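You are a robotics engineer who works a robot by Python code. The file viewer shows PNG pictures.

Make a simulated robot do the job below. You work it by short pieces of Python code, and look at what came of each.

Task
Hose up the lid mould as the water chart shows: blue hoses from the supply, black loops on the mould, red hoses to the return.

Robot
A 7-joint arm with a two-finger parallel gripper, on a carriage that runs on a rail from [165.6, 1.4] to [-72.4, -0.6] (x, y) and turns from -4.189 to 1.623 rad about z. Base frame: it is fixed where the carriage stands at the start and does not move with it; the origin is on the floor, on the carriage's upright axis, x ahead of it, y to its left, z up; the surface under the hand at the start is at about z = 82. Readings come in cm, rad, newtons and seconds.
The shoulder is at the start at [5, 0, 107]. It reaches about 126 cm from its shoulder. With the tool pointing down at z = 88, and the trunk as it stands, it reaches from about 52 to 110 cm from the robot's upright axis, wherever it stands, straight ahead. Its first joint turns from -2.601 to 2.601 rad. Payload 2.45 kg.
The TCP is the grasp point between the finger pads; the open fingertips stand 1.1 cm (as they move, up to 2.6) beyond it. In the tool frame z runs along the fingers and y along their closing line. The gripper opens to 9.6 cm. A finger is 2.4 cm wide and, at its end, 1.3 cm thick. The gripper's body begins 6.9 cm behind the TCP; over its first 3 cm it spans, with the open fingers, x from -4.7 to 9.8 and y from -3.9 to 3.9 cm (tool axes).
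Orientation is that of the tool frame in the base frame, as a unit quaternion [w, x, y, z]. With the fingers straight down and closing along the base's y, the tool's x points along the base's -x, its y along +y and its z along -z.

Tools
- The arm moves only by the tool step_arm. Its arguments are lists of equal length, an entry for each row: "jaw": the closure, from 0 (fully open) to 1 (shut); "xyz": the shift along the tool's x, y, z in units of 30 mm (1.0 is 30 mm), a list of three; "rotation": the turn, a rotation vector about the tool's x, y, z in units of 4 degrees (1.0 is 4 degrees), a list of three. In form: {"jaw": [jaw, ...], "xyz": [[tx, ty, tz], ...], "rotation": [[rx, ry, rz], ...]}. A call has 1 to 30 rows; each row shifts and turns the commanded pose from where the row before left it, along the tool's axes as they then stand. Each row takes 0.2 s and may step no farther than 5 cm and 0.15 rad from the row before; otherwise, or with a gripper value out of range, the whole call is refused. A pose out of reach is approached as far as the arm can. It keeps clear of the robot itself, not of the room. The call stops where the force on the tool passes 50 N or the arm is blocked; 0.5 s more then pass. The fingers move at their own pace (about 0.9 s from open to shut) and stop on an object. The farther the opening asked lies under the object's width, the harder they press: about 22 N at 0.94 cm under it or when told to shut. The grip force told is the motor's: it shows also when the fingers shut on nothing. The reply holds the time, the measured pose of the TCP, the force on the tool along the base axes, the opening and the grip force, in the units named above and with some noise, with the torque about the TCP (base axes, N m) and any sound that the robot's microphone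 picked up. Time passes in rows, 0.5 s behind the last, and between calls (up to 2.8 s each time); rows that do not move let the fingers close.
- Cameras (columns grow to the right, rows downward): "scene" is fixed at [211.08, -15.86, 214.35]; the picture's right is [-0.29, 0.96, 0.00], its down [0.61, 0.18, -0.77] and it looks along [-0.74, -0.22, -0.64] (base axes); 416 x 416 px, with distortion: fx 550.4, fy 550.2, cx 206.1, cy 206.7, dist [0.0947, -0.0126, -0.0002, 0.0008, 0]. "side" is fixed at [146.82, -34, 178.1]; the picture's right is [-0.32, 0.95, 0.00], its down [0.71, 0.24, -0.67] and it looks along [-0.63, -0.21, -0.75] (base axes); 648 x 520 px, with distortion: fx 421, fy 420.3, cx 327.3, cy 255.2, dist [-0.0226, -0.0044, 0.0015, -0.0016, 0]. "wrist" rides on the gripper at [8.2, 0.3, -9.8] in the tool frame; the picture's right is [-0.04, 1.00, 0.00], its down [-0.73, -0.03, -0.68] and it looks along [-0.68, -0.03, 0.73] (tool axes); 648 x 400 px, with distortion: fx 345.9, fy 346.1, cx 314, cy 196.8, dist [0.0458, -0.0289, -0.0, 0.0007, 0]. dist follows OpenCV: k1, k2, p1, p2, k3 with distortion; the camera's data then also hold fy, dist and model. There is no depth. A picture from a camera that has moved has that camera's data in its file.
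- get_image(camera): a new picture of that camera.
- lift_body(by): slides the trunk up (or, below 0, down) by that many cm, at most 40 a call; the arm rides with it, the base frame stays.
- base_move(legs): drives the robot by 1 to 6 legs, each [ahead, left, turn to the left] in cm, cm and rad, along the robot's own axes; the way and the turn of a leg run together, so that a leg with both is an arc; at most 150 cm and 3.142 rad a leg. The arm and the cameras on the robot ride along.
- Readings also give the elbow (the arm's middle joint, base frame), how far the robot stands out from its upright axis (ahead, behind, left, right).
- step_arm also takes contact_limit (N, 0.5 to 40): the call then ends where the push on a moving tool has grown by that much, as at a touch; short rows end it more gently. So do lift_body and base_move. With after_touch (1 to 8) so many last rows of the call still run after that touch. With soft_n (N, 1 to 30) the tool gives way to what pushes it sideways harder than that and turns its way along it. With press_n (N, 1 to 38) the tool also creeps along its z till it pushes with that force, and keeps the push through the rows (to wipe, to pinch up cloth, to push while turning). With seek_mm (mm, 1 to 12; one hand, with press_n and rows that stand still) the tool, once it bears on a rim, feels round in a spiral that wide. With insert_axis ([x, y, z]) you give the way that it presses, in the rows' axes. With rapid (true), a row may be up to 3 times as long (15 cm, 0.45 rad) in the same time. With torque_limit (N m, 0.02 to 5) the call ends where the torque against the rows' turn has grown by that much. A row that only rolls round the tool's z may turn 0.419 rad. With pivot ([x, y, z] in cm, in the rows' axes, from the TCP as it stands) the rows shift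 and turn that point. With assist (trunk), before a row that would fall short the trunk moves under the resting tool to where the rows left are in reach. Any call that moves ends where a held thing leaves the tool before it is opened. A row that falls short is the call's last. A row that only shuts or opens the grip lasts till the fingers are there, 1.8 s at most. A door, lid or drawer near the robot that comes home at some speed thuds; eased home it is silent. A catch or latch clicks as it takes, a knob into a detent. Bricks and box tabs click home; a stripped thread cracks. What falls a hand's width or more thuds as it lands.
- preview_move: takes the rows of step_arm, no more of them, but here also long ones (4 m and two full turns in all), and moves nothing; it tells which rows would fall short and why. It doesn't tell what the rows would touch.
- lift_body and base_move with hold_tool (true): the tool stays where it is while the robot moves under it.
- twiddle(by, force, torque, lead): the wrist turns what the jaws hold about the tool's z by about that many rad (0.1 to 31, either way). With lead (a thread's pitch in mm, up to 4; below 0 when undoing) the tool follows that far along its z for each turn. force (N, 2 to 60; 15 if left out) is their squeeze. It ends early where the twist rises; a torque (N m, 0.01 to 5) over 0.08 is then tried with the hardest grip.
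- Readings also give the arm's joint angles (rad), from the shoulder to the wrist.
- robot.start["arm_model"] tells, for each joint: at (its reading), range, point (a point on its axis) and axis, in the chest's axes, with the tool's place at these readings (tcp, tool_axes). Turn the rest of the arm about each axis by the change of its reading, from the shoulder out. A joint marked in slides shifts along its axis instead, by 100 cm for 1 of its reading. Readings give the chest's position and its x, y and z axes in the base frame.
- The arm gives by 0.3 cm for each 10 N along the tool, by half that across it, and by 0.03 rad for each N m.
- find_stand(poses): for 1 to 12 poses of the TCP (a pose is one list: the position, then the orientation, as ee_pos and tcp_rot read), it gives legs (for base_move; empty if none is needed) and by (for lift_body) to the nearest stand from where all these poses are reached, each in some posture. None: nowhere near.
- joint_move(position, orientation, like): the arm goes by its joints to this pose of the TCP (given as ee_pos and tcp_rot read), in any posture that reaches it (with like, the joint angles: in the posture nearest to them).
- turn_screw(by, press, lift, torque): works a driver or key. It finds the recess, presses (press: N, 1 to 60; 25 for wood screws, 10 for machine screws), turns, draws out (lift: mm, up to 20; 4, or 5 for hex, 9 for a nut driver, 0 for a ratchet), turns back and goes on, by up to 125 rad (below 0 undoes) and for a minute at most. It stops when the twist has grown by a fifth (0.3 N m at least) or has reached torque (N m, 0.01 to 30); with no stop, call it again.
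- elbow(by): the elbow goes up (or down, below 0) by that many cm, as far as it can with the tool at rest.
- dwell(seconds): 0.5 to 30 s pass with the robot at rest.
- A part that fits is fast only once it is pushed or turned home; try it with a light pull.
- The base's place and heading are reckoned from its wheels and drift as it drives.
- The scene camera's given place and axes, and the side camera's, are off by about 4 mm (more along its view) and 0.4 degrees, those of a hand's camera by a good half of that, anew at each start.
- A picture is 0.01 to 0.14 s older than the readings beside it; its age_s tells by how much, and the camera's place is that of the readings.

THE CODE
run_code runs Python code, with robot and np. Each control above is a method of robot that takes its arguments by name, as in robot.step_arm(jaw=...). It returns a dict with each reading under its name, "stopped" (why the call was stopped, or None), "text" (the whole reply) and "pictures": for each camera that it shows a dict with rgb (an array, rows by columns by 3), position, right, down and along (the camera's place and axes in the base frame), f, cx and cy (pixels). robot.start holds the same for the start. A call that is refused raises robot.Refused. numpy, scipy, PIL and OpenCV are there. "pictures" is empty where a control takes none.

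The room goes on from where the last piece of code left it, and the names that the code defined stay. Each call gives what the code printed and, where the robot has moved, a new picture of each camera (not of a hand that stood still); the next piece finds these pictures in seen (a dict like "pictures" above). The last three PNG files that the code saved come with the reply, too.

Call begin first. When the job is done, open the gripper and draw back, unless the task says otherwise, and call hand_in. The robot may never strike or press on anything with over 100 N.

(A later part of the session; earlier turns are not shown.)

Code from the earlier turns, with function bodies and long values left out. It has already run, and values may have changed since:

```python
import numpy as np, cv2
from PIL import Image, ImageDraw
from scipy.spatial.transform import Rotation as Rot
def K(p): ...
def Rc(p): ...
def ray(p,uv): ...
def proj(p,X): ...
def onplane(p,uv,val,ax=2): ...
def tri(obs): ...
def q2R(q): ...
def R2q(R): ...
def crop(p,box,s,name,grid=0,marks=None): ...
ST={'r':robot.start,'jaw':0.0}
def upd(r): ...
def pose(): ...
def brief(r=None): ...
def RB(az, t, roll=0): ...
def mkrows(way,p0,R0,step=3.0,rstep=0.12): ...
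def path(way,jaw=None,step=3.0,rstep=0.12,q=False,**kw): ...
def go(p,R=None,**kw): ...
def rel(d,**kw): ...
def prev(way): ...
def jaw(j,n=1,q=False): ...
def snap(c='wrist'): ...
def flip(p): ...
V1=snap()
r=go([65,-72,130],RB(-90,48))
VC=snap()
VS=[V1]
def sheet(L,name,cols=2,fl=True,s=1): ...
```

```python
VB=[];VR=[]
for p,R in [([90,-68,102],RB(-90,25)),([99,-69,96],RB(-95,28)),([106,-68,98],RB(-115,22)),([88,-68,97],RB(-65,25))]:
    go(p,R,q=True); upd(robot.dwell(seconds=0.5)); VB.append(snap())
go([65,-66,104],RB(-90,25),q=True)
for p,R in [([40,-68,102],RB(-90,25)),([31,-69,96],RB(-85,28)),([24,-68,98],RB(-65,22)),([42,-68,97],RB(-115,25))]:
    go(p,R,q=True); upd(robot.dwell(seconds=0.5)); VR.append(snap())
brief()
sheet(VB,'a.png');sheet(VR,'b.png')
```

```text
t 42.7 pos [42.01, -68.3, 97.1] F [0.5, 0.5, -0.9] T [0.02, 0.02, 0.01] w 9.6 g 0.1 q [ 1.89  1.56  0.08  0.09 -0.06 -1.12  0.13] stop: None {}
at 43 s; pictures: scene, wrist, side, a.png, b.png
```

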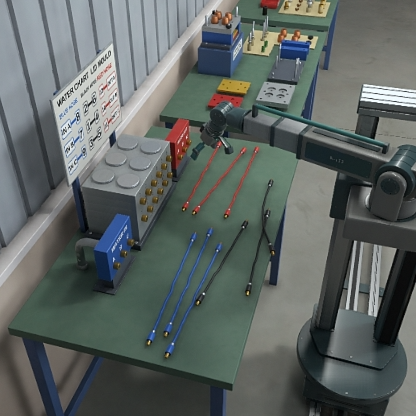

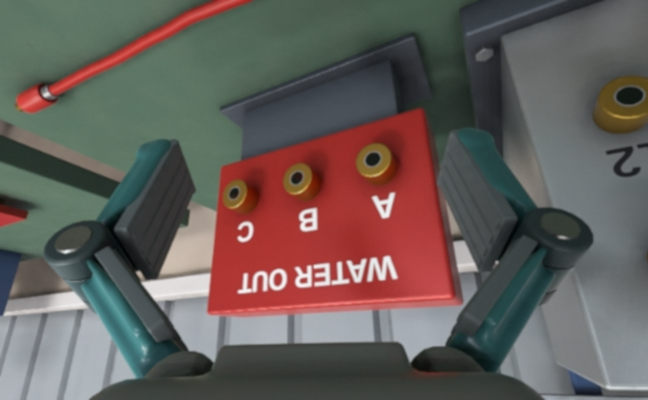

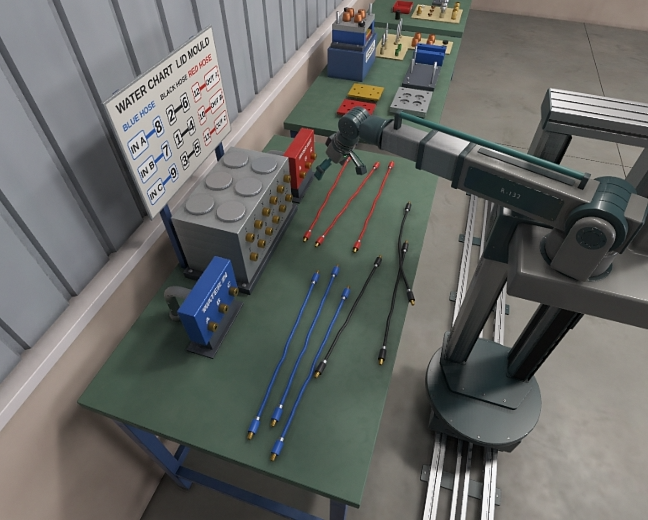

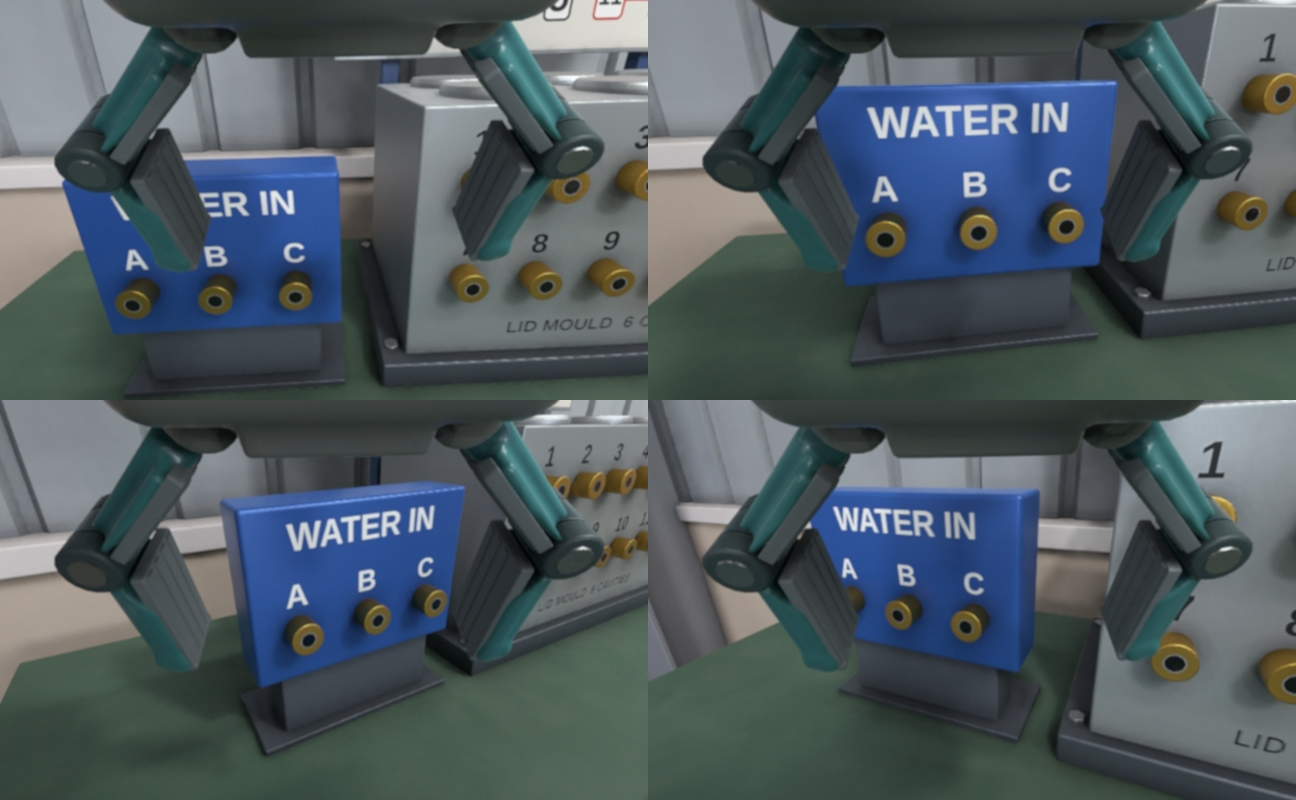

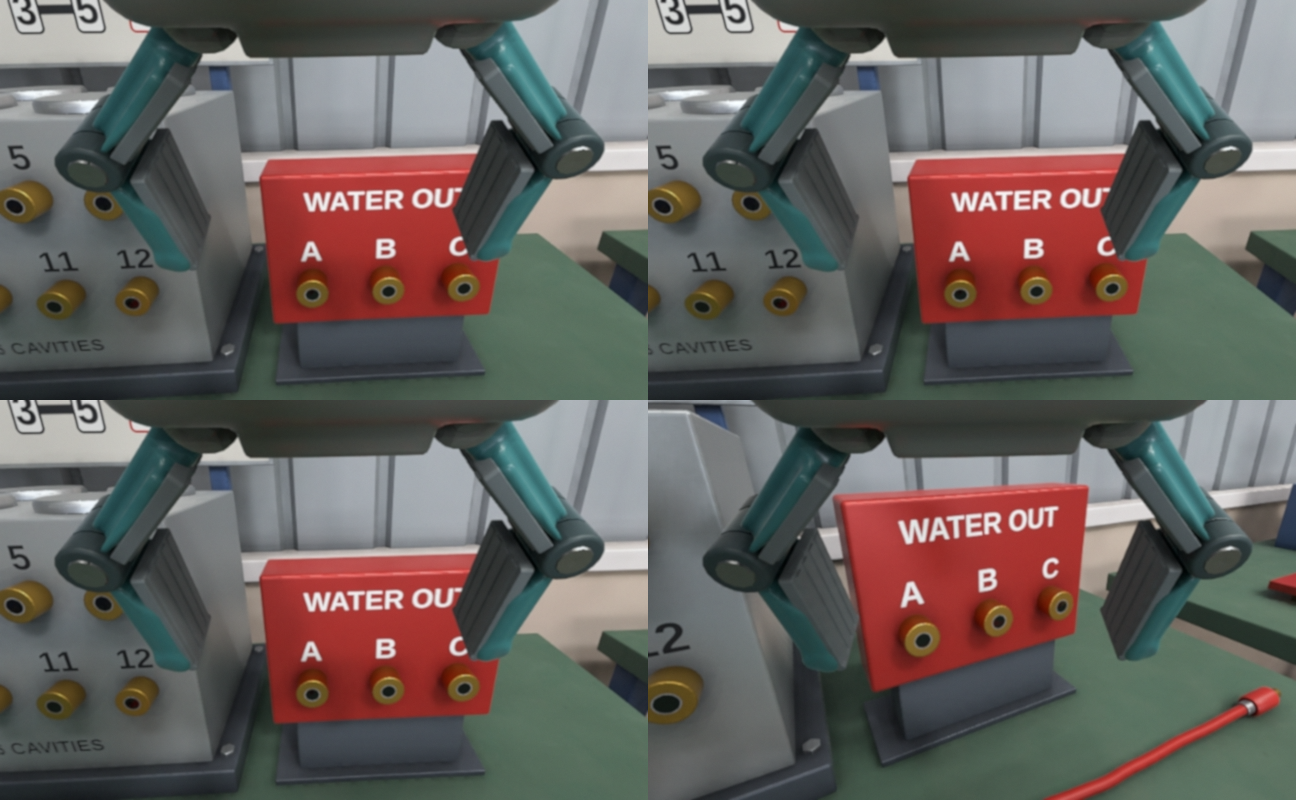

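```python
def notices(r):
    return [l for l in r['text'].split('\n') if not any(l.startswith(k) for k in ['clock','ee_pos','tcp_rot','contact_force','torque:','gripper_width','grasp_force','joint angles','elbow','trunk travel','robot x','stands out','chest','joints allow'])]
def brief(r=None):
    r=r or ST['r']
    print('t',r['clock'],'pos',r['ee_pos'],'F',r['contact_force'],'T',r['torque'],'w',r['gripper_width'],'g',r['grasp_force'],'q',np.round(r['joint angles'],2),notices(r))
def path(way,jaw=None,step=3.0,rstep=0.12,q=False,**kw):
    if jaw is not None: ST['jaw']=jaw
    p0,R0=pose(); xyz,rot=mkrows(way,p0,R0,step,rstep)
    for i in range(0,len(xyz),30):
        r=upd(robot.step_arm(jaw=[ST['jaw']]*len(xyz[i:i+30]),xyz=xyz[i:i+30],rotation=rot[i:i+30],**kw))
        bad=r['stopped'] or 'out of reach' in r['text']
        if bad: break
    if not q or bad or notices(r): brief(r)
    r['bad']=bool(bad)
    return r
print([v['tcp'][0] for v in VR])
prev([([31,-69,96],RB(-85,28))])
prev([([24,-68,98],RB(-65,22))])
print(ST['r']['text'])
a=robot.get_image(camera='side')['pictures']['side']; crop(a,(330,60,648,480),3,'a.png')
```

```text
[array([ 40.38, -67.69, 102.11]), array([ 40.38, -67.7 , 102.11]), array([ 40.38, -67.69, 102.11]), array([ 42.01, -68.3 ,  97.1 ])]
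would fall short: row 1, 2 (row 1: the arm would meet the robot's body; short by 1.5 cm and 0.07 rad; no clear posture reaches the last pose from here; it does with the tool turned by [-0.035, 0.454, -0.244] rad about the base axes; with assist the robot looks for a place from which the rows are in reach)
would fall short: row 1, 2, 3 (row 1: the arm would meet the robot's body; short by 1.8 cm and 0.087 rad; no clear posture reaches the last pose from here; with assist the robot looks for a place from which the rows are in reach)
clock: 42.7
ee_pos: [42.01, -68.3, 97.1]
tcp_rot: [0.116, 0.823, 0.526, -0.182]
contact_force: [0.5, 0.5, -0.9]
mean force: [0.09, 0.07, 0.3]
torque: [0.02, 0.02, 0.01]
gripper_width: 9.6
grasp_force: 0.1
joint angles: [1.888, 1.555, 0.084, 0.093, -0.056, -1.122, 0.129]
elbow: [48.77, -50.32, 116.83]
trunk travel left (down, up): [-68.5, 2.5]
robot x, y, heading: [60.29, 0.58, 0.002]
stands out: [126.1, 154.1, 27.0, 72.6]
chest position: [60.61, 0.47, 117.68]
chest axes: [[1.0, 0.0014, 0.0], [-0.0014, 1.0, 0.0], [0.0, 0.0, 1.0]]
at 43 s; pictures: scene, wrist, side, a.png
```

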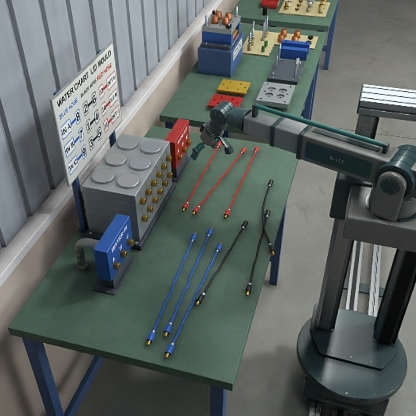

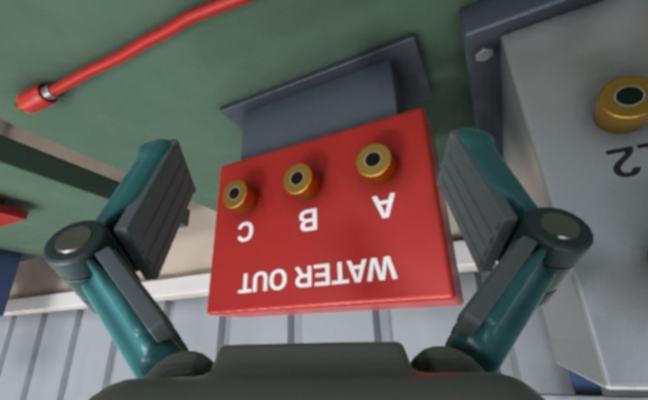

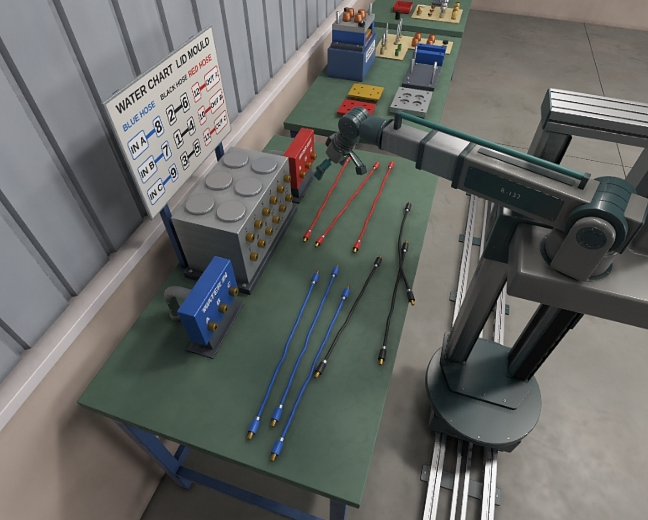

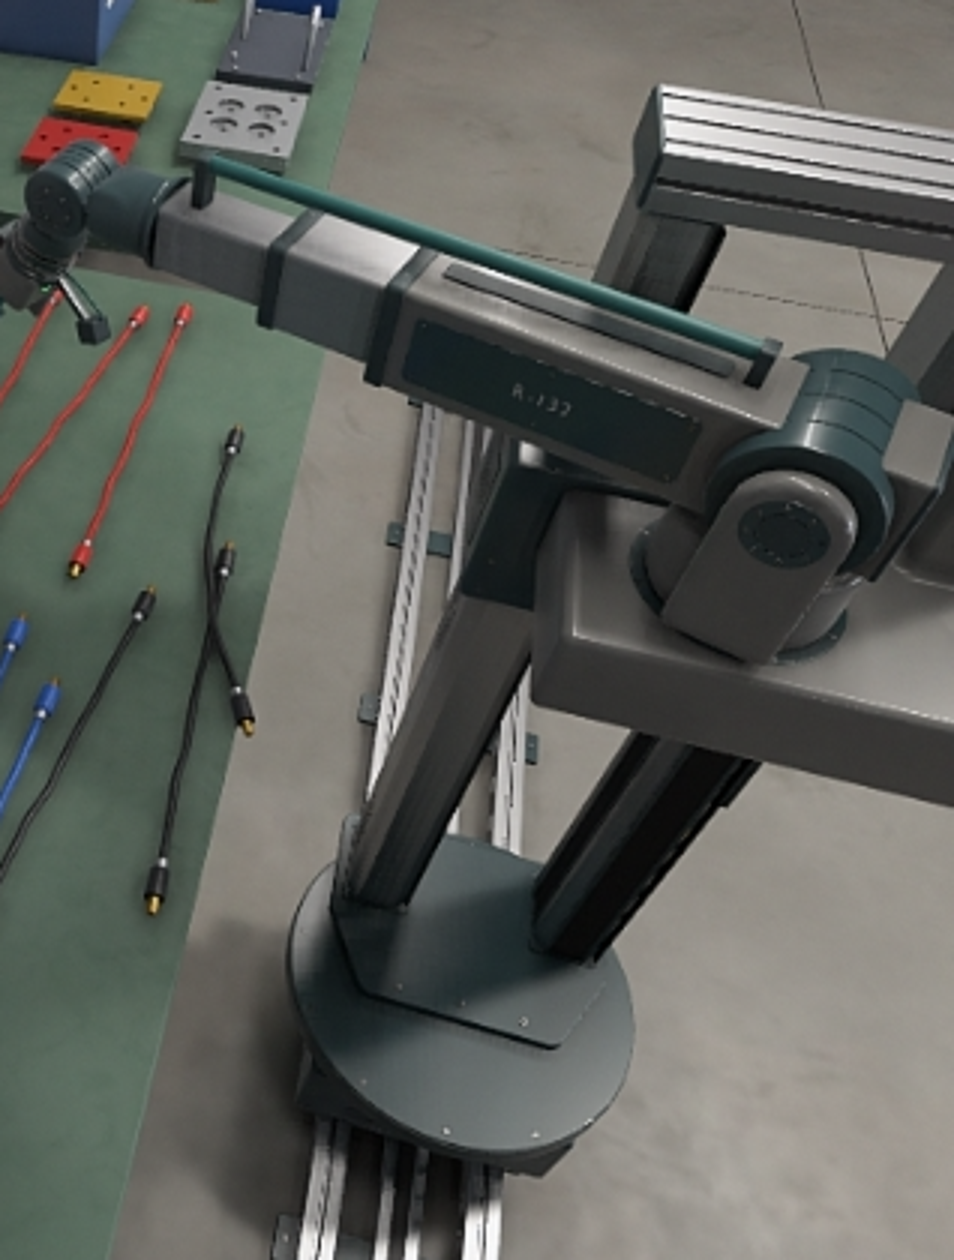

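```python
from scipy import ndimage as ndi
from scipy.optimize import least_squares
def holes(p):
    rgb=p['rgb'].astype(float); hsv=cv2.cvtColor(p['rgb'],cv2.COLOR_RGB2HSV)
    brass=(hsv[...,0]>12)&(hsv[...,0]<36)&(hsv[...,1]>95)&(hsv[...,2]>45)
    fill=ndi.binary_fill_holes(ndi.binary_closing(brass,iterations=1))
    lab,n=ndi.label(fill&~brass); out=[]
    g=rgb.mean(2)
    for i in range(1,n+1):
        m=lab==i
        if m.sum()<25 or m.sum()>3000: continue
        m=ndi.binary_fill_holes(m)
        lo=np.percentile(g[m],15)
        if lo>50: continue
        ring=ndi.binary_dilation(m,iterations=1)
        hi=np.percentile(g[ring],80)
        w=np.clip(((lo+hi)/2+ (hi-lo)*0.15-g)/((hi-lo)*0.3),0,1)*ring
        l2,n2=ndi.label(w>0.5)
        if n2==0: continue
        k=np.argmax(ndi.sum(w,l2,range(1,n2+1)))+1
        w=w*ndi.binary_dilation(l2==k)
        cy,cx=ndi.center_of_mass(w); out.append((cx,cy,w.sum()))
    return np.array(out).reshape(-1,3)
ALL=VS+VB+[VR[0],VR[3]]
H=[holes(p) for p in ALL]
print([len(h) for h in H])
print(tri([(VS[0],(648-1-339,400-1-268.5)),(VS[2],(647-338,399-149)),(VS[3],(647-444,399-166))]))
print(tri([(VS[0],(647-282,399-343)),(VS[2],(647-253,399-278)),(VS[3],(647-371,399-274))]))
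print(tri([(VB[0],(647-215,399-301)),(VB[1],(647-331,399-232)),(VB[2],(647-378,399-220))]))
print(tri([(VR[0],(647-388,399-291)),(VR[3],(647-351,399-221))]))
for p in ALL[:5]:
    t,R=p['tcp']; print(R.T@(p['position']-t), np.round(Rot.from_matrix(R.T@Rc(p).T).as_rotvec(),4).tolist())
```

```text
[13, 10, 10, 9, 9, 9, 9, 6, 5, 4, 3, 7, 4]
(array([ 64.58, -76.83,  99.46]), array([0.03, 0.09, 0.07]))
(array([ 69.88, -76.94,  91.72]), array([0.06, 0.06, 0.02]))
(array([ 98.28, -76.38,  91.98]), array([0.07, 0.11, 0.07]))
(array([ 36.28, -76.95,  91.93]), array([0.02, 0.02]))
[ 8.06  0.43 -9.74] [-0.5742, -0.5994, 1.5273]
[ 8.19  0.29 -9.78] [-0.5767, -0.6002, 1.5301]
[ 8.32  0.35 -9.73] [-0.578, -0.5958, 1.529]
[ 8.13  0.44 -9.68] [-0.5754, -0.5999, 1.5289]
[ 8.08  0.36 -9.76] [-0.5764, -0.6019, 1.5298]
at 43 s; pictures: none, as the robot has not moved
```

```python
A=[];B=[];Q=[];CR=[]
for i in range(6):
    r=upd(robot.dwell(seconds=0.5)); A.append(r['ee_pos']);Q.append(r['tcp_rot']+r['joint angles'])
    p=snap(); B.append(p['position']); CR.append(Rot.from_matrix(Rc(p)).as_rotvec())
print(np.std(A,0).tolist(),np.std(B,0).tolist(),np.std(Q,0).round(4).tolist(),np.std(CR,0).tolist())
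names=[str(i) for i in range(1,13)]+['IA','IB','IC','OA','OB','OC']
X0=np.array([[80.9-5.5*(i%6),-76.8,99.4 if i<6 else 91.9] for i in range(12)]+[[103.8-5.5*i,-76.4,92] for i in range(3)]+[[41.8-5.5*i,-76.95,92] for i in range(3)])
def match(p,h,X,tol=14):
    uv=proj(p,X); out=[]
    for j in range(len(X)):
        if (X[j]-p['position'])@p['along']<3 or len(h)==0: continue
        d=np.linalg.norm(h[:,:2]-uv[j],axis=1); k=d.argmin()
        if d[k]<tol: out.append((j,h[k,:2],h[k,2]))
    return out
OB=[match(p,h,X0) for p,h in zip(ALL,H)]
print([len(o) for o in OB])
def adj(p,m):
    q=dict(p); R=Rc(p); q['position']=p['position']+R.T@m[:3]
    R2=Rot.from_rotvec(m[3:]).as_matrix()@R; q['right'],q['down'],q['along']=R2; return q
def res(v,show=False):
    X=v[:54].reshape(18,3); m=v[54:60]; D=v[60:].reshape(-1,6); out=[]
    for p,o,d in zip(ALL,OB,D):
        q=adj(p,m+d); e=(np.atleast_2d(proj(q,X[[a[0] for a in o]]))-np.array([a[1] for a in o]))
        if show: print(np.abs(e).max().round(2),d[:3],np.degrees(d[3:]))
        out+=[e.ravel()/0.35,d[:3]/0.06,d[3:]/0.0015]
    out+=[m[:3]/0.25,m[3:]/0.004]
    return np.concatenate(out)
sol=least_squares(res,np.r_[X0.ravel(),np.zeros(6+6*len(ALL))],loss='soft_l1',x_scale='jac')
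res(sol.x,True); XS=sol.x[:54].reshape(18,3); MNT=sol.x[54:60]
print(MNT[:3],np.degrees(MNT[3:]))
C=np.linalg.inv(sol.jac.T@sol.jac); sg=np.sqrt(np.diag(C)); print('sig',sg[54:57],np.degrees(sg[57:60]))
for n,x,s_ in zip(names,XS,sg[:54].reshape(18,3)): print(n,x,s_)
```

```text
[0.0, 0.0, 0.0] [7.105427357601002e-15, 7.105427357601002e-15, 1.4210854715202004e-14] [0.0, 0.0, 0.0, 0.0, 0.0, 0.0, 0.0, 0.0, 0.0, 0.0, 0.0] [7.700180276897201e-06, 4.4264023357506855e-05, 2.1947111854064705e-05]
[13, 10, 10, 9, 9, 9, 9, 6, 3, 4, 2, 4, 3]
0.13 [-0.01 -0.01 -0.06] [-0.04 -0.02 -0.07]
0.07 [ 0.03 -0.03 -0.04] [-0.03 -0.04 -0.01]
0.16 [0.03 0.1  0.03] [0.03 0.05 0.03]
0.17 [-0.02  0.01  0.01] [ 0.01 -0.02  0.03]
0.13 [ 0.05 -0.08  0.06] [-0.04 -0.05  0.04]
0.08 [ 0.01 -0.06 -0.04] [-0.04  0.   -0.04]
0.1 [-0.02 -0.02 -0.03] [-0.03  0.    0.04]
0.08 [-0.03  0.04  0.04] [ 0.04  0.01 -0.03]
0.13 [ 0.08 -0.01  0.02] [-0.   -0.04 -0.  ]
0.1 [-0.01  0.03 -0.01] [0.04 0.01 0.04]
0.11 [-0.03 -0.04 -0.01] [-0.03  0.02  0.  ]
0.19 [-0.03  0.02  0.03] [ 0.02  0.07 -0.04]
0.11 [-0.    0.07  0.01] [ 0.04  0.   -0.01]
[ 0.04 -0.    0.3 ] [-0.18 -0.07 -0.04]
sig [0.1  0.11 0.1 ] [0.13 0.11 0.08]
1 [ 80.31 -76.71  99.37] [0.1  0.11 0.11]
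2 [ 75.12 -76.77  99.36] [0.1  0.1  0.11]
3 [ 69.92 -76.81  99.37] [0.09 0.1  0.11]
4 [ 64.72 -76.85  99.38] [0.09 0.1  0.11]
5 [ 59.52 -76.87  99.38] [0.09 0.11 0.11]
6 [ 54.32 -76.91  99.38] [0.1  0.12 0.11]
7 [ 80.31 -76.72  91.86] [0.1  0.1  0.11]
8 [ 75.11 -76.75  91.86] [0.09 0.1  0.11]
9 [ 69.91 -76.8   91.87] [0.09 0.1  0.11]
10 [ 64.71 -76.83  91.88] [0.09 0.11 0.11]
11 [ 59.52 -76.87  91.88] [0.09 0.11 0.11]
12 [ 54.31 -76.91  91.88] [0.09 0.12 0.11]
IA [103.88 -76.52  91.85] [0.1  0.1  0.12]
IB [ 98.37 -76.6   91.83] [0.1  0.09 0.12]
IC [ 92.84 -76.65  91.83] [0.1  0.09 0.11]
OA [ 41.83 -76.97  91.91] [0.1  0.14 0.13]
OB [ 36.31 -77.09  91.87] [0.12 0.18 0.15]
OC [ 30.76 -77.21  91.82] [0.15 0.2  0.17]
at 46 s; pictures: scene, wrist, side
```

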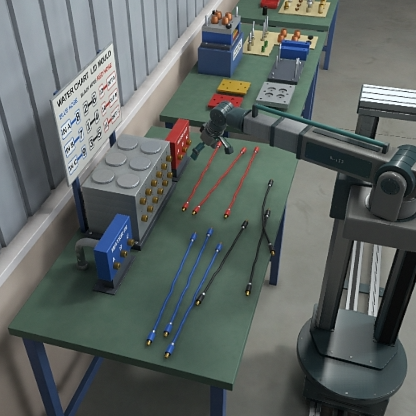

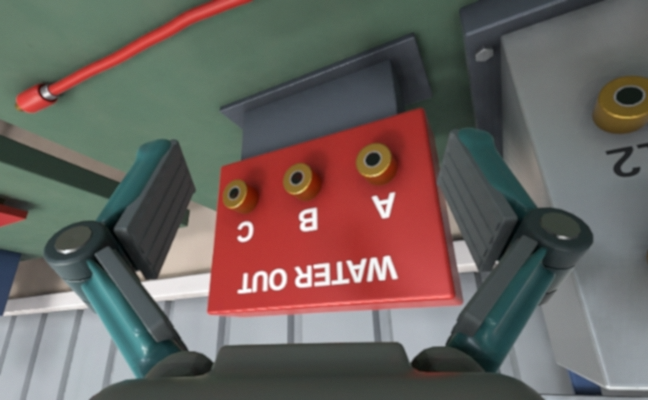

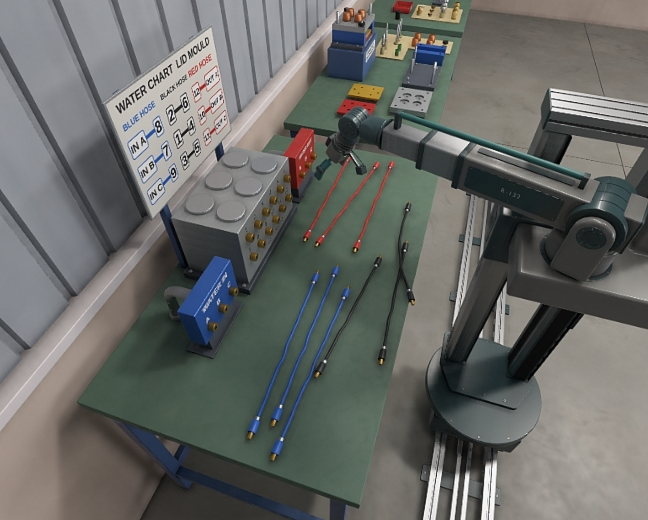

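```python
SOCK=dict(zip(names,XS))
_snap=snap
def snap(c='wrist'):
    p=_snap(c)
    return adj(p,MNT) if c=='wrist' else p
VP=[]
go([60,-64,102],RB(-110,15),q=True)
for p,R in [([74,-62,92],RB(-90,-10)),([74,-59,91],RB(-135,-5)),([72,-59,91],RB(180,-5)),([74,-61.5,89],RB(180,25))]:
    go(p,R); upd(robot.dwell(seconds=0.5)); VP.append(snap())
sheet(VP,'a.png',s=1.5)
```

```text
t 49.3 pos [73.94, -62.02, 92.09] F [-0.9, -0.1, -0.4] T [-0.01, -0.02, 0.0] w 9.6 g 0.1 q [ 1.45  1.5   0.1   0.11  0.02 -1.68  0.12] []
t 51.6 pos [73.98, -58.96, 90.85] F [-0.1, 0.2, -0.1] T [0.02, -0.01, 0.04] w 9.6 g 0.0 q [ 1.46  1.48  0.07  0.08  0.07 -1.53  0.9 ] []
t 53.9 pos [72.04, -58.93, 91.11] F [0.3, -0.4, -0.3] T [0.01, 0.0, -0.01] w 9.6 g 0.0 q [ 1.5   1.48  0.07  0.07  0.09 -1.48  1.64] []
t 55.8 pos [74.05, -61.59, 88.88] F [0.8, 0.7, 0.2] T [0.0, -0.05, -0.03] w 9.6 g 0.0 q [ 1.3   1.43  0.09  0.1  -0.42 -1.56  1.88] []
at 56 s; pictures: scene, wrist, side, a.png
```

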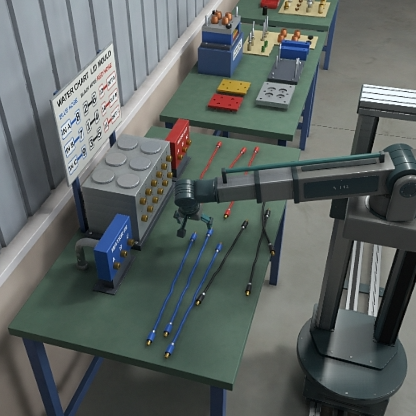

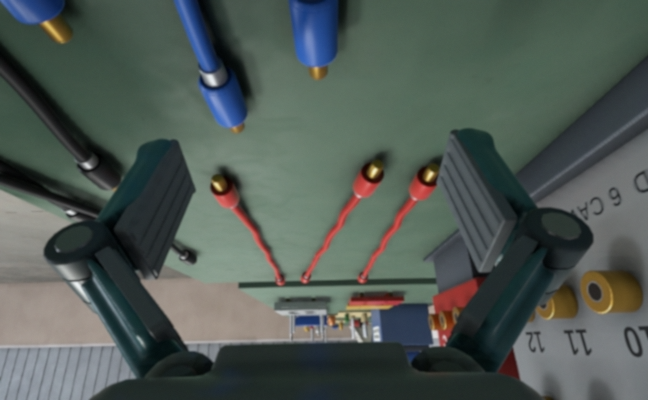

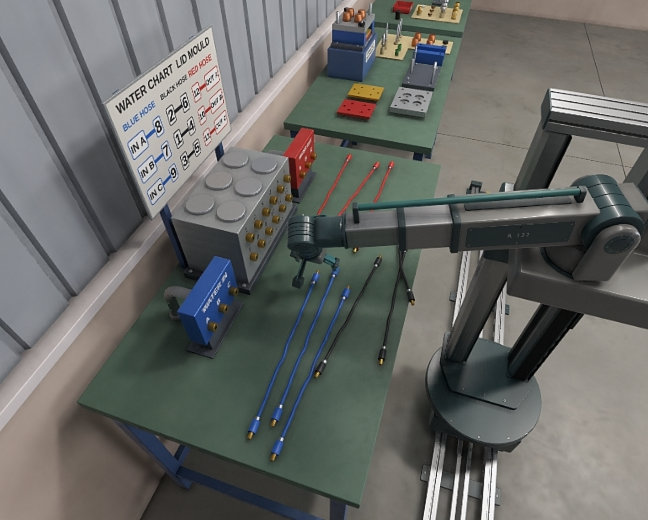

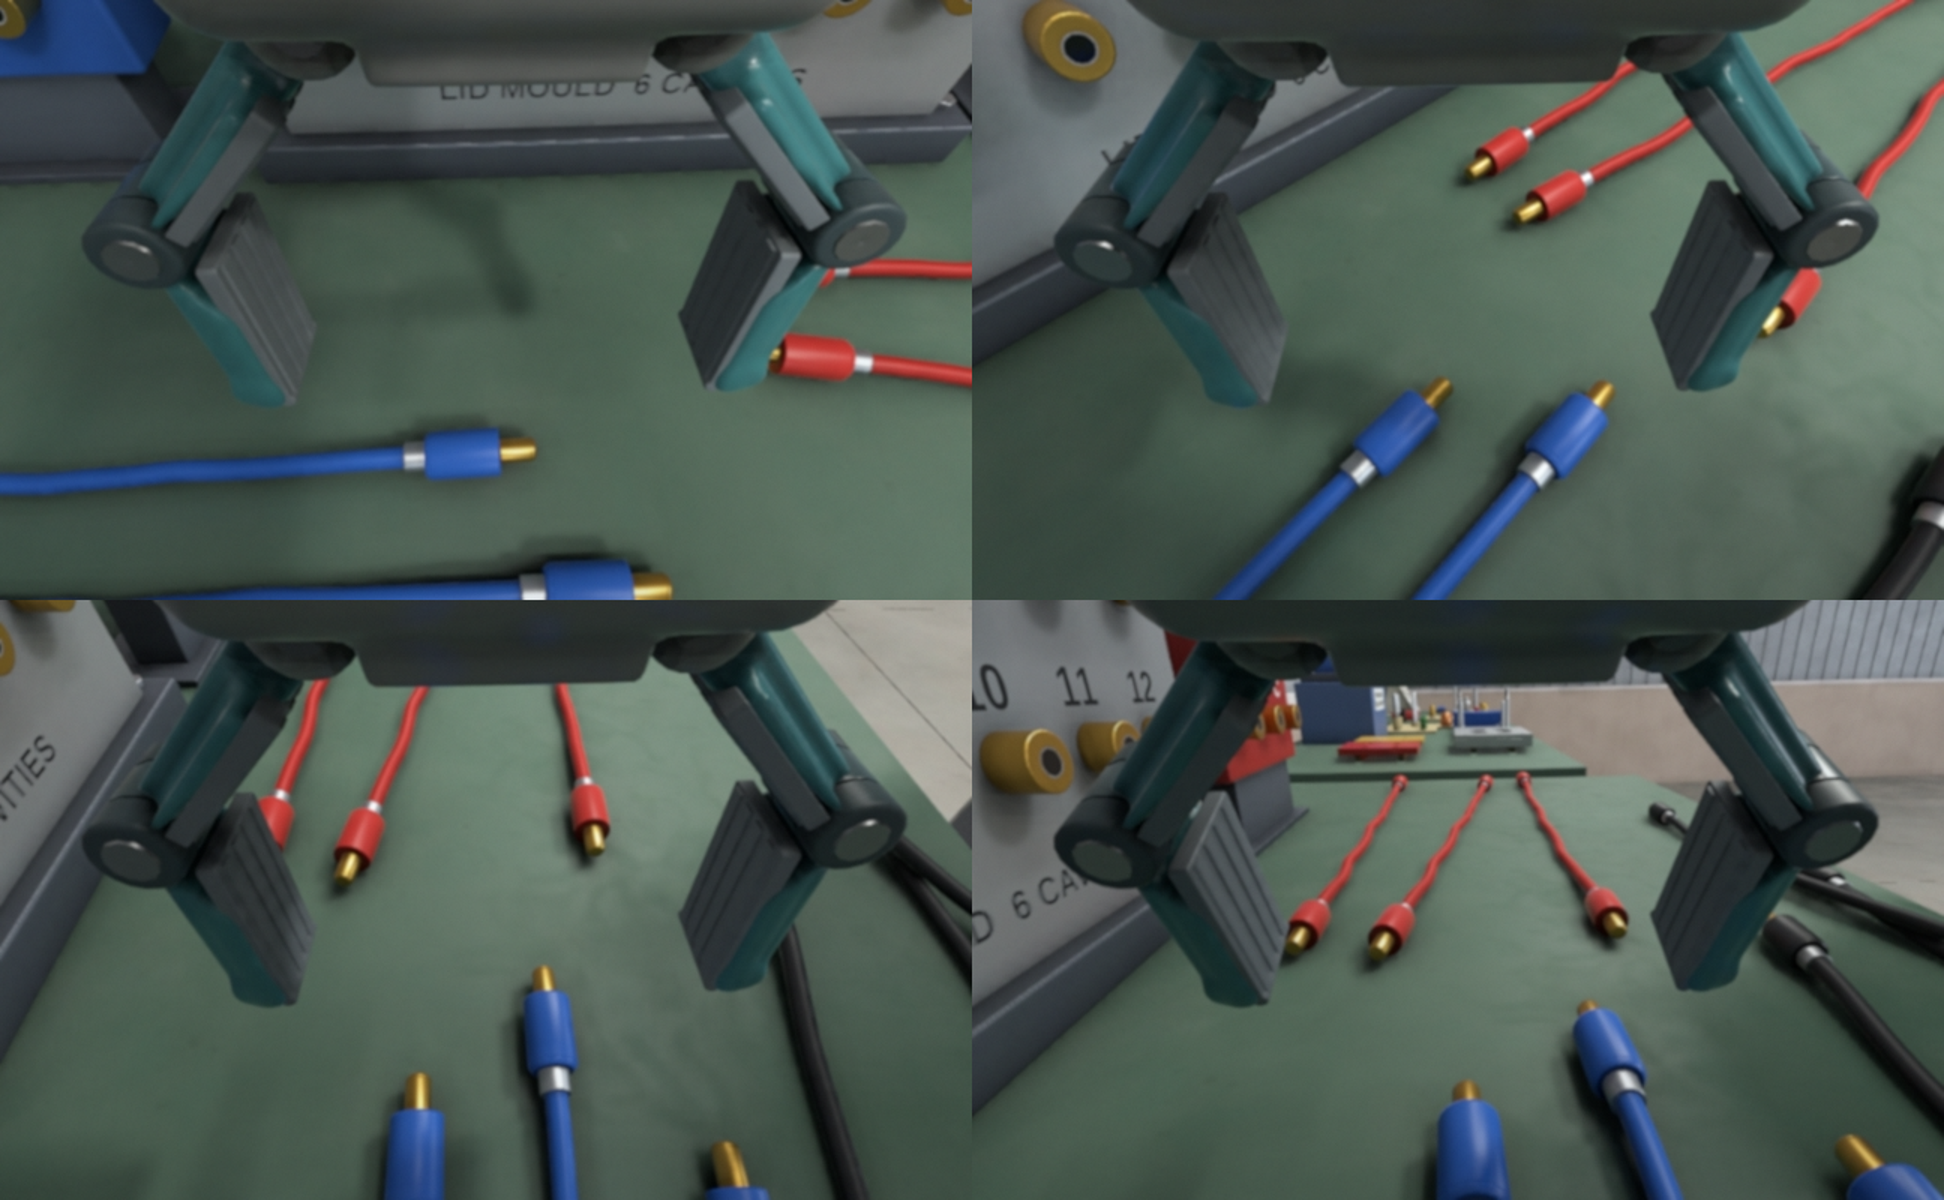

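```python
def up(p):
    if p.get('up'): return p
    q=dict(p); q['rgb']=p['rgb'][::-1,::-1].copy(); q['right']=-p['right']; q['down']=-p['down']
    q['cx']=647-p['cx']; q['cy']=399-p['cy']; d=np.array(p['dist'],float); d[2:4]*=-1; q['dist']=d; q['up']=True; return q
def snap(c='wrist'):
    p=_snap(c)
    return up(adj(p,MNT)) if c=='wrist' else p
def sheet(L,name,cols=2,s=1):
    ims=[p['rgb'] if isinstance(p,dict) else np.array(p) for p in L]
    while len(ims)%cols: ims.append(np.zeros_like(ims[0]))
    a=np.vstack([np.hstack(ims[i:i+cols]) for i in range(0,len(ims),cols)])
    im=Image.fromarray(a); im.resize((int(im.width*s),int(im.height*s)),Image.BICUBIC).save(name)
VP=[up(p) for p in VP]
sheet([crop(VP[0],(255,265,375,345),7,None,grid=10),crop(VP[1],(230,245,350,325),7,None,grid=10),crop(VP[2],(220,300,340,380),7,None,grid=10),crop(VP[3],(270,305,390,385),7,None,grid=10)],'a.png')
```

```text
at 56 s; pictures: a.png
```

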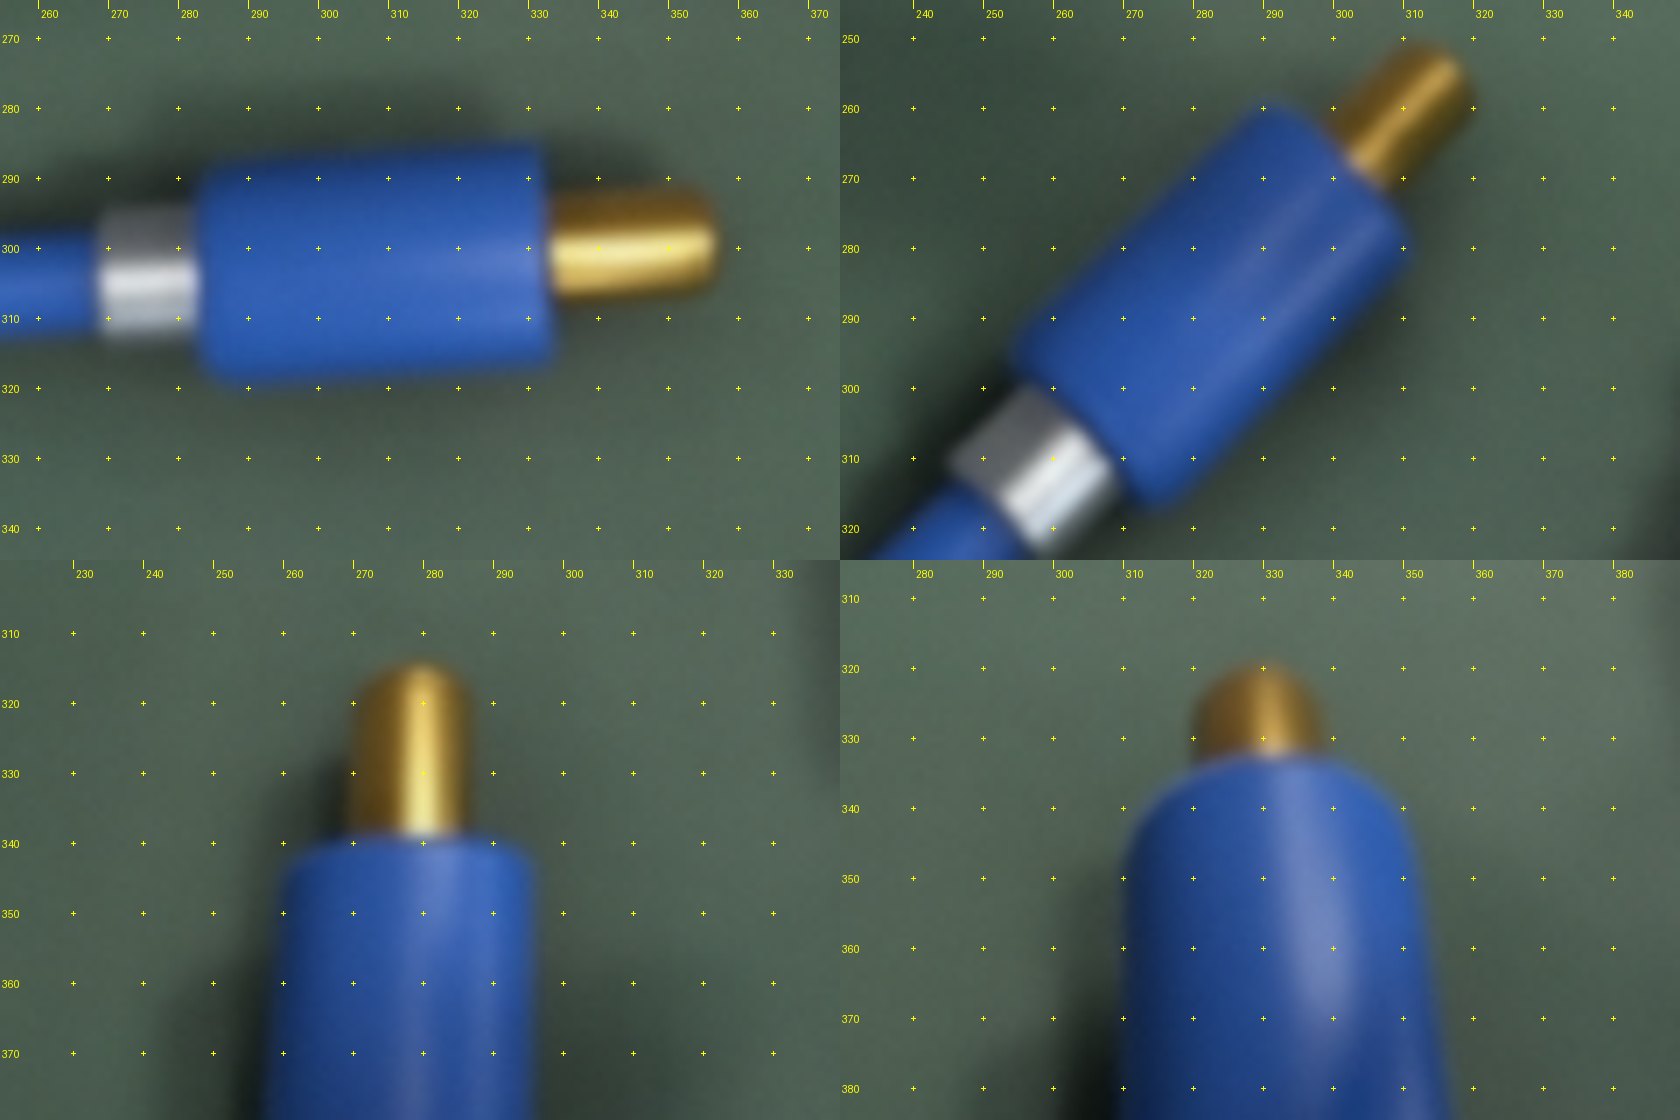

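```python
tip,e=tri([(VP[0],(357,298.6)),(VP[1],(315.5,255.5)),(VP[2],(279,317.3)),(VP[3],(329.5,326))]); print(tip,e)
zc=tip[2]
f=lambda uv: onplane(VP[0],uv,zc)
for uv in [(357,298.6),(333,300.3),(283,303),(268.5,304)]: print(f(uv))
D=np.linalg.norm(f((308,301))-VP[0]['position'])
def ang(a,b): return np.arccos(ray(VP[0],a)[1]@ray(VP[0],b)[1])
print('dia',D*ang((308,286),(309,318.7)),D*ang((343,291.8),(344,307.8)),D*ang((275,293.8),(276,313)),D*ang((262,297.5),(262,312.7)))
# plug model: origin at the sleeve's middle, axis a toward the tip
PL=dict(rb=0.95,hb=1.5,rt=0.47,lt=1.45,rf=0.56,lf=0.85)
def circ(c,a,r,n=32):
    u=np.cross(a,[0.3,0.2,1.]);u/=np.linalg.norm(u);v=np.cross(a,u);t=np.linspace(0,2*np.pi,n,endpoint=False)
    return c+r*(np.outer(np.cos(t),u)+np.outer(np.sin(t),v))
def plugparts(c,a):
    c=np.array(c,float);a=np.array(a,float);a=a/np.linalg.norm(a);P=PL
    body=np.vstack([circ(c+a*s,a,r) for s,r in [(P['hb'],P['rb']-.08),(P['hb']-.08,P['rb']),(-P['hb']+.08,P['rb']),(-P['hb'],P['rb']-.08)]])
    tp=np.vstack([circ(c+a*s,a,r) for s,r in [(P['hb'],P['rt']),(P['hb']+P['lt']-.3,P['rt']),(P['hb']+P['lt'],P['rt']-.13)]])
    fe=np.vstack([circ(c+a*s,a,P['rf']) for s in (-P['hb'],-P['hb']-P['lf'])])
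    return body,tp,fe
def hull(uv): return cv2.convexHull(uv.astype(np.float32))[:,0]
def overlay(p,plugs,s=6,box=None,half=(60,45),marks=None,grid=10):
    if box is None:
        u,v=proj(p,plugs[0][0]); box=(int(u-half[0]),int(v-half[1]),int(u-half[0])+2*half[0],int(v-half[1])+2*half[1])
    im=crop(p,box,s,None,grid=grid,marks=marks); d=ImageDraw.Draw(im)
    for c,a in plugs:
        for part in plugparts(c,a):
            h=(hull(proj(p,part))-np.array(box[:2])+.5)*s; d.line([tuple(x) for x in h]+[tuple(h[0])],fill='lime')
    return im
a=f((357,298.6))-f((268.5,304)); a/=np.linalg.norm(a); c=f((308,301.7))
sheet([overlay(p,[(c,a)]) for p in VP],'a.png'); print(c,a)
```

```text
[ 72.51 -61.95  82.66] [0.14 0.02 0.1  0.04]
[ 72.54 -61.8   82.66]
[ 73.95 -61.75  82.66]
[ 76.86 -61.71  82.66]
[ 77.7  -61.68  82.66]
dia 1.820237969644768 0.8967451029156387 1.0600549125799739 0.8282135648117849
[ 75.41 -61.73  82.66] [-1.   -0.02  0.  ]
at 56 s; pictures: a.png
```

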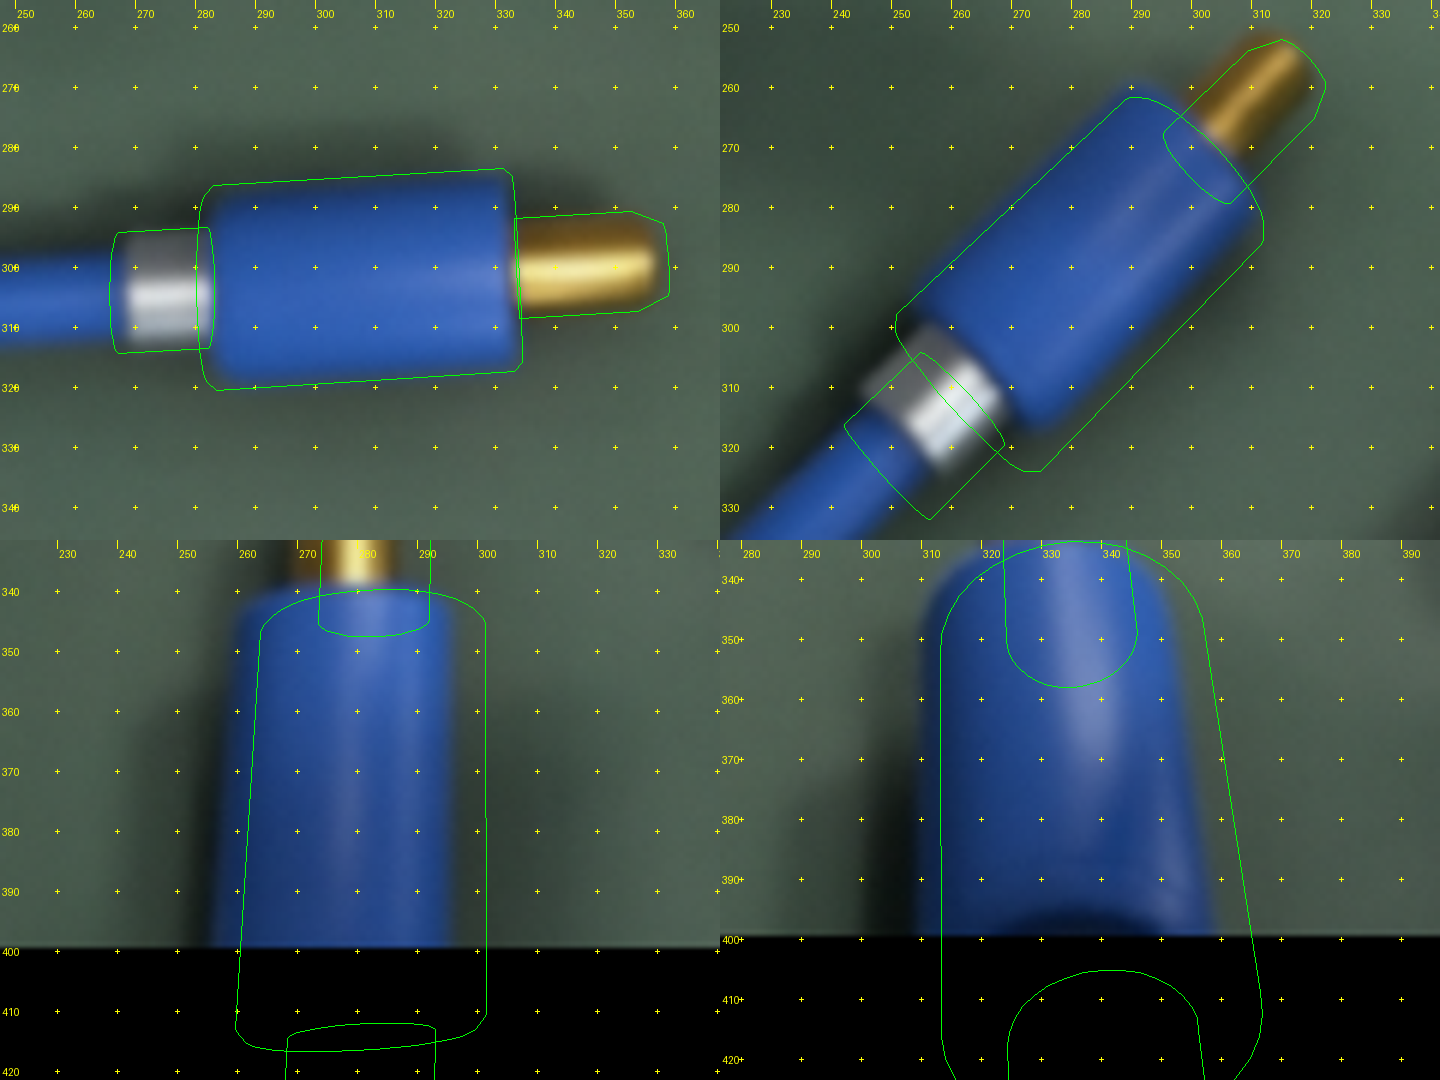

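```python
PL.update(rb=0.9,hb=1.4,rt=0.45,lt=1.4,rf=0.53,lf=0.8)
go([80,-68,89],RB(180,20))
for j in (0.55,0.81):
    jaw(j); 
    if j==0.55: F1=snap()
F2=snap()
r=go([80,-68,86],None)
r=go([80,-68,83.5],None,step=0.15,contact_limit=3)
upd(robot.dwell(seconds=0.5)); print(ST['r']['text'])
F3=snap()
rel([0,0,3])
sheet([F1,F3],'a.png',s=1.5)
```

```text
t 57.4 pos [79.94, -68.25, 89.11] F [0.4, 0.7, -0.1] T [0.01, -0.02, -0.01] w 9.6 g 0.0 q [ 1.26  1.46  0.13  0.14 -0.34 -1.57  1.9 ] []
t 58.3 pos [79.93, -68.21, 89.15] F [0.6, -0.3, -0.1] T [0.01, -0.02, 0.02] w 4.33 g 0.0 q [ 1.26  1.46  0.13  0.14 -0.33 -1.57  1.9 ] ['mean force: [0.14, -0.29, -0.01]']
t 59.1 pos [79.92, -68.22, 89.15] F [0.4, 0.3, -0.6] T [-0.02, 0.01, -0.04] w 1.8 g 0.0 q [ 1.26  1.46  0.13  0.14 -0.33 -1.57  1.9 ] ['mean force: [0.06, -0.05, 0.02]']
t 60.0 pos [80.09, -67.86, 85.96] F [-0.2, -0.4, 0.7] T [-0.02, 0.02, -0.03] w 1.8 g 0.0 q [ 1.26  1.41  0.13  0.14 -0.34 -1.53  1.92] []
t 62.3 pos [80.1, -67.83, 84.89] F [-0.1, 0.2, 1.0] T [-0.03, 0.01, 0.02] w 1.8 g 0.3 q [ 1.26  1.4   0.13  0.14 -0.33 -1.52  1.92] ["stopped in row 9: the force on the tool changed by as much as was asked; the commanded pose now lies on the row's line, as far along as the tool got"]
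clock: 62.8
ee_pos: [80.1, -67.84, 84.89]
tcp_rot: [-0.001, 0.985, 0.0, -0.175]
contact_force: [-0.3, 0.2, 0.9]
mean force: [0.01, 0.14, 0.41]
torque: [-0.02, -0.03, -0.04]
gripper_width: 1.8
grasp_force: 0.0
joint angles: [1.262, 1.398, 0.131, 0.138, -0.333, -1.515, 1.92]
elbow: [84.62, -58.22, 107.01]
trunk travel left (down, up): [-68.3, 2.7]
robot x, y, heading: [60.29, 0.58, 0.002]
stands out: [126.1, 154.1, 27.0, 73.1]
chest position: [60.61, 0.48, 117.68]
chest axes: [[1.0, 0.0014, 0.0], [-0.0014, 1.0, 0.0], [0.0, 0.0, 1.0]]
t 63.5 pos [80.06, -67.98, 87.67] F [-0.1, -0.3, 0.6] T [-0.01, 0.01, 0.0] w 1.8 g 0.0 q [ 1.26  1.44  0.13  0.14 -0.33 -1.55  1.91] []
at 63 s; pictures: scene, wrist, side, a.png
```

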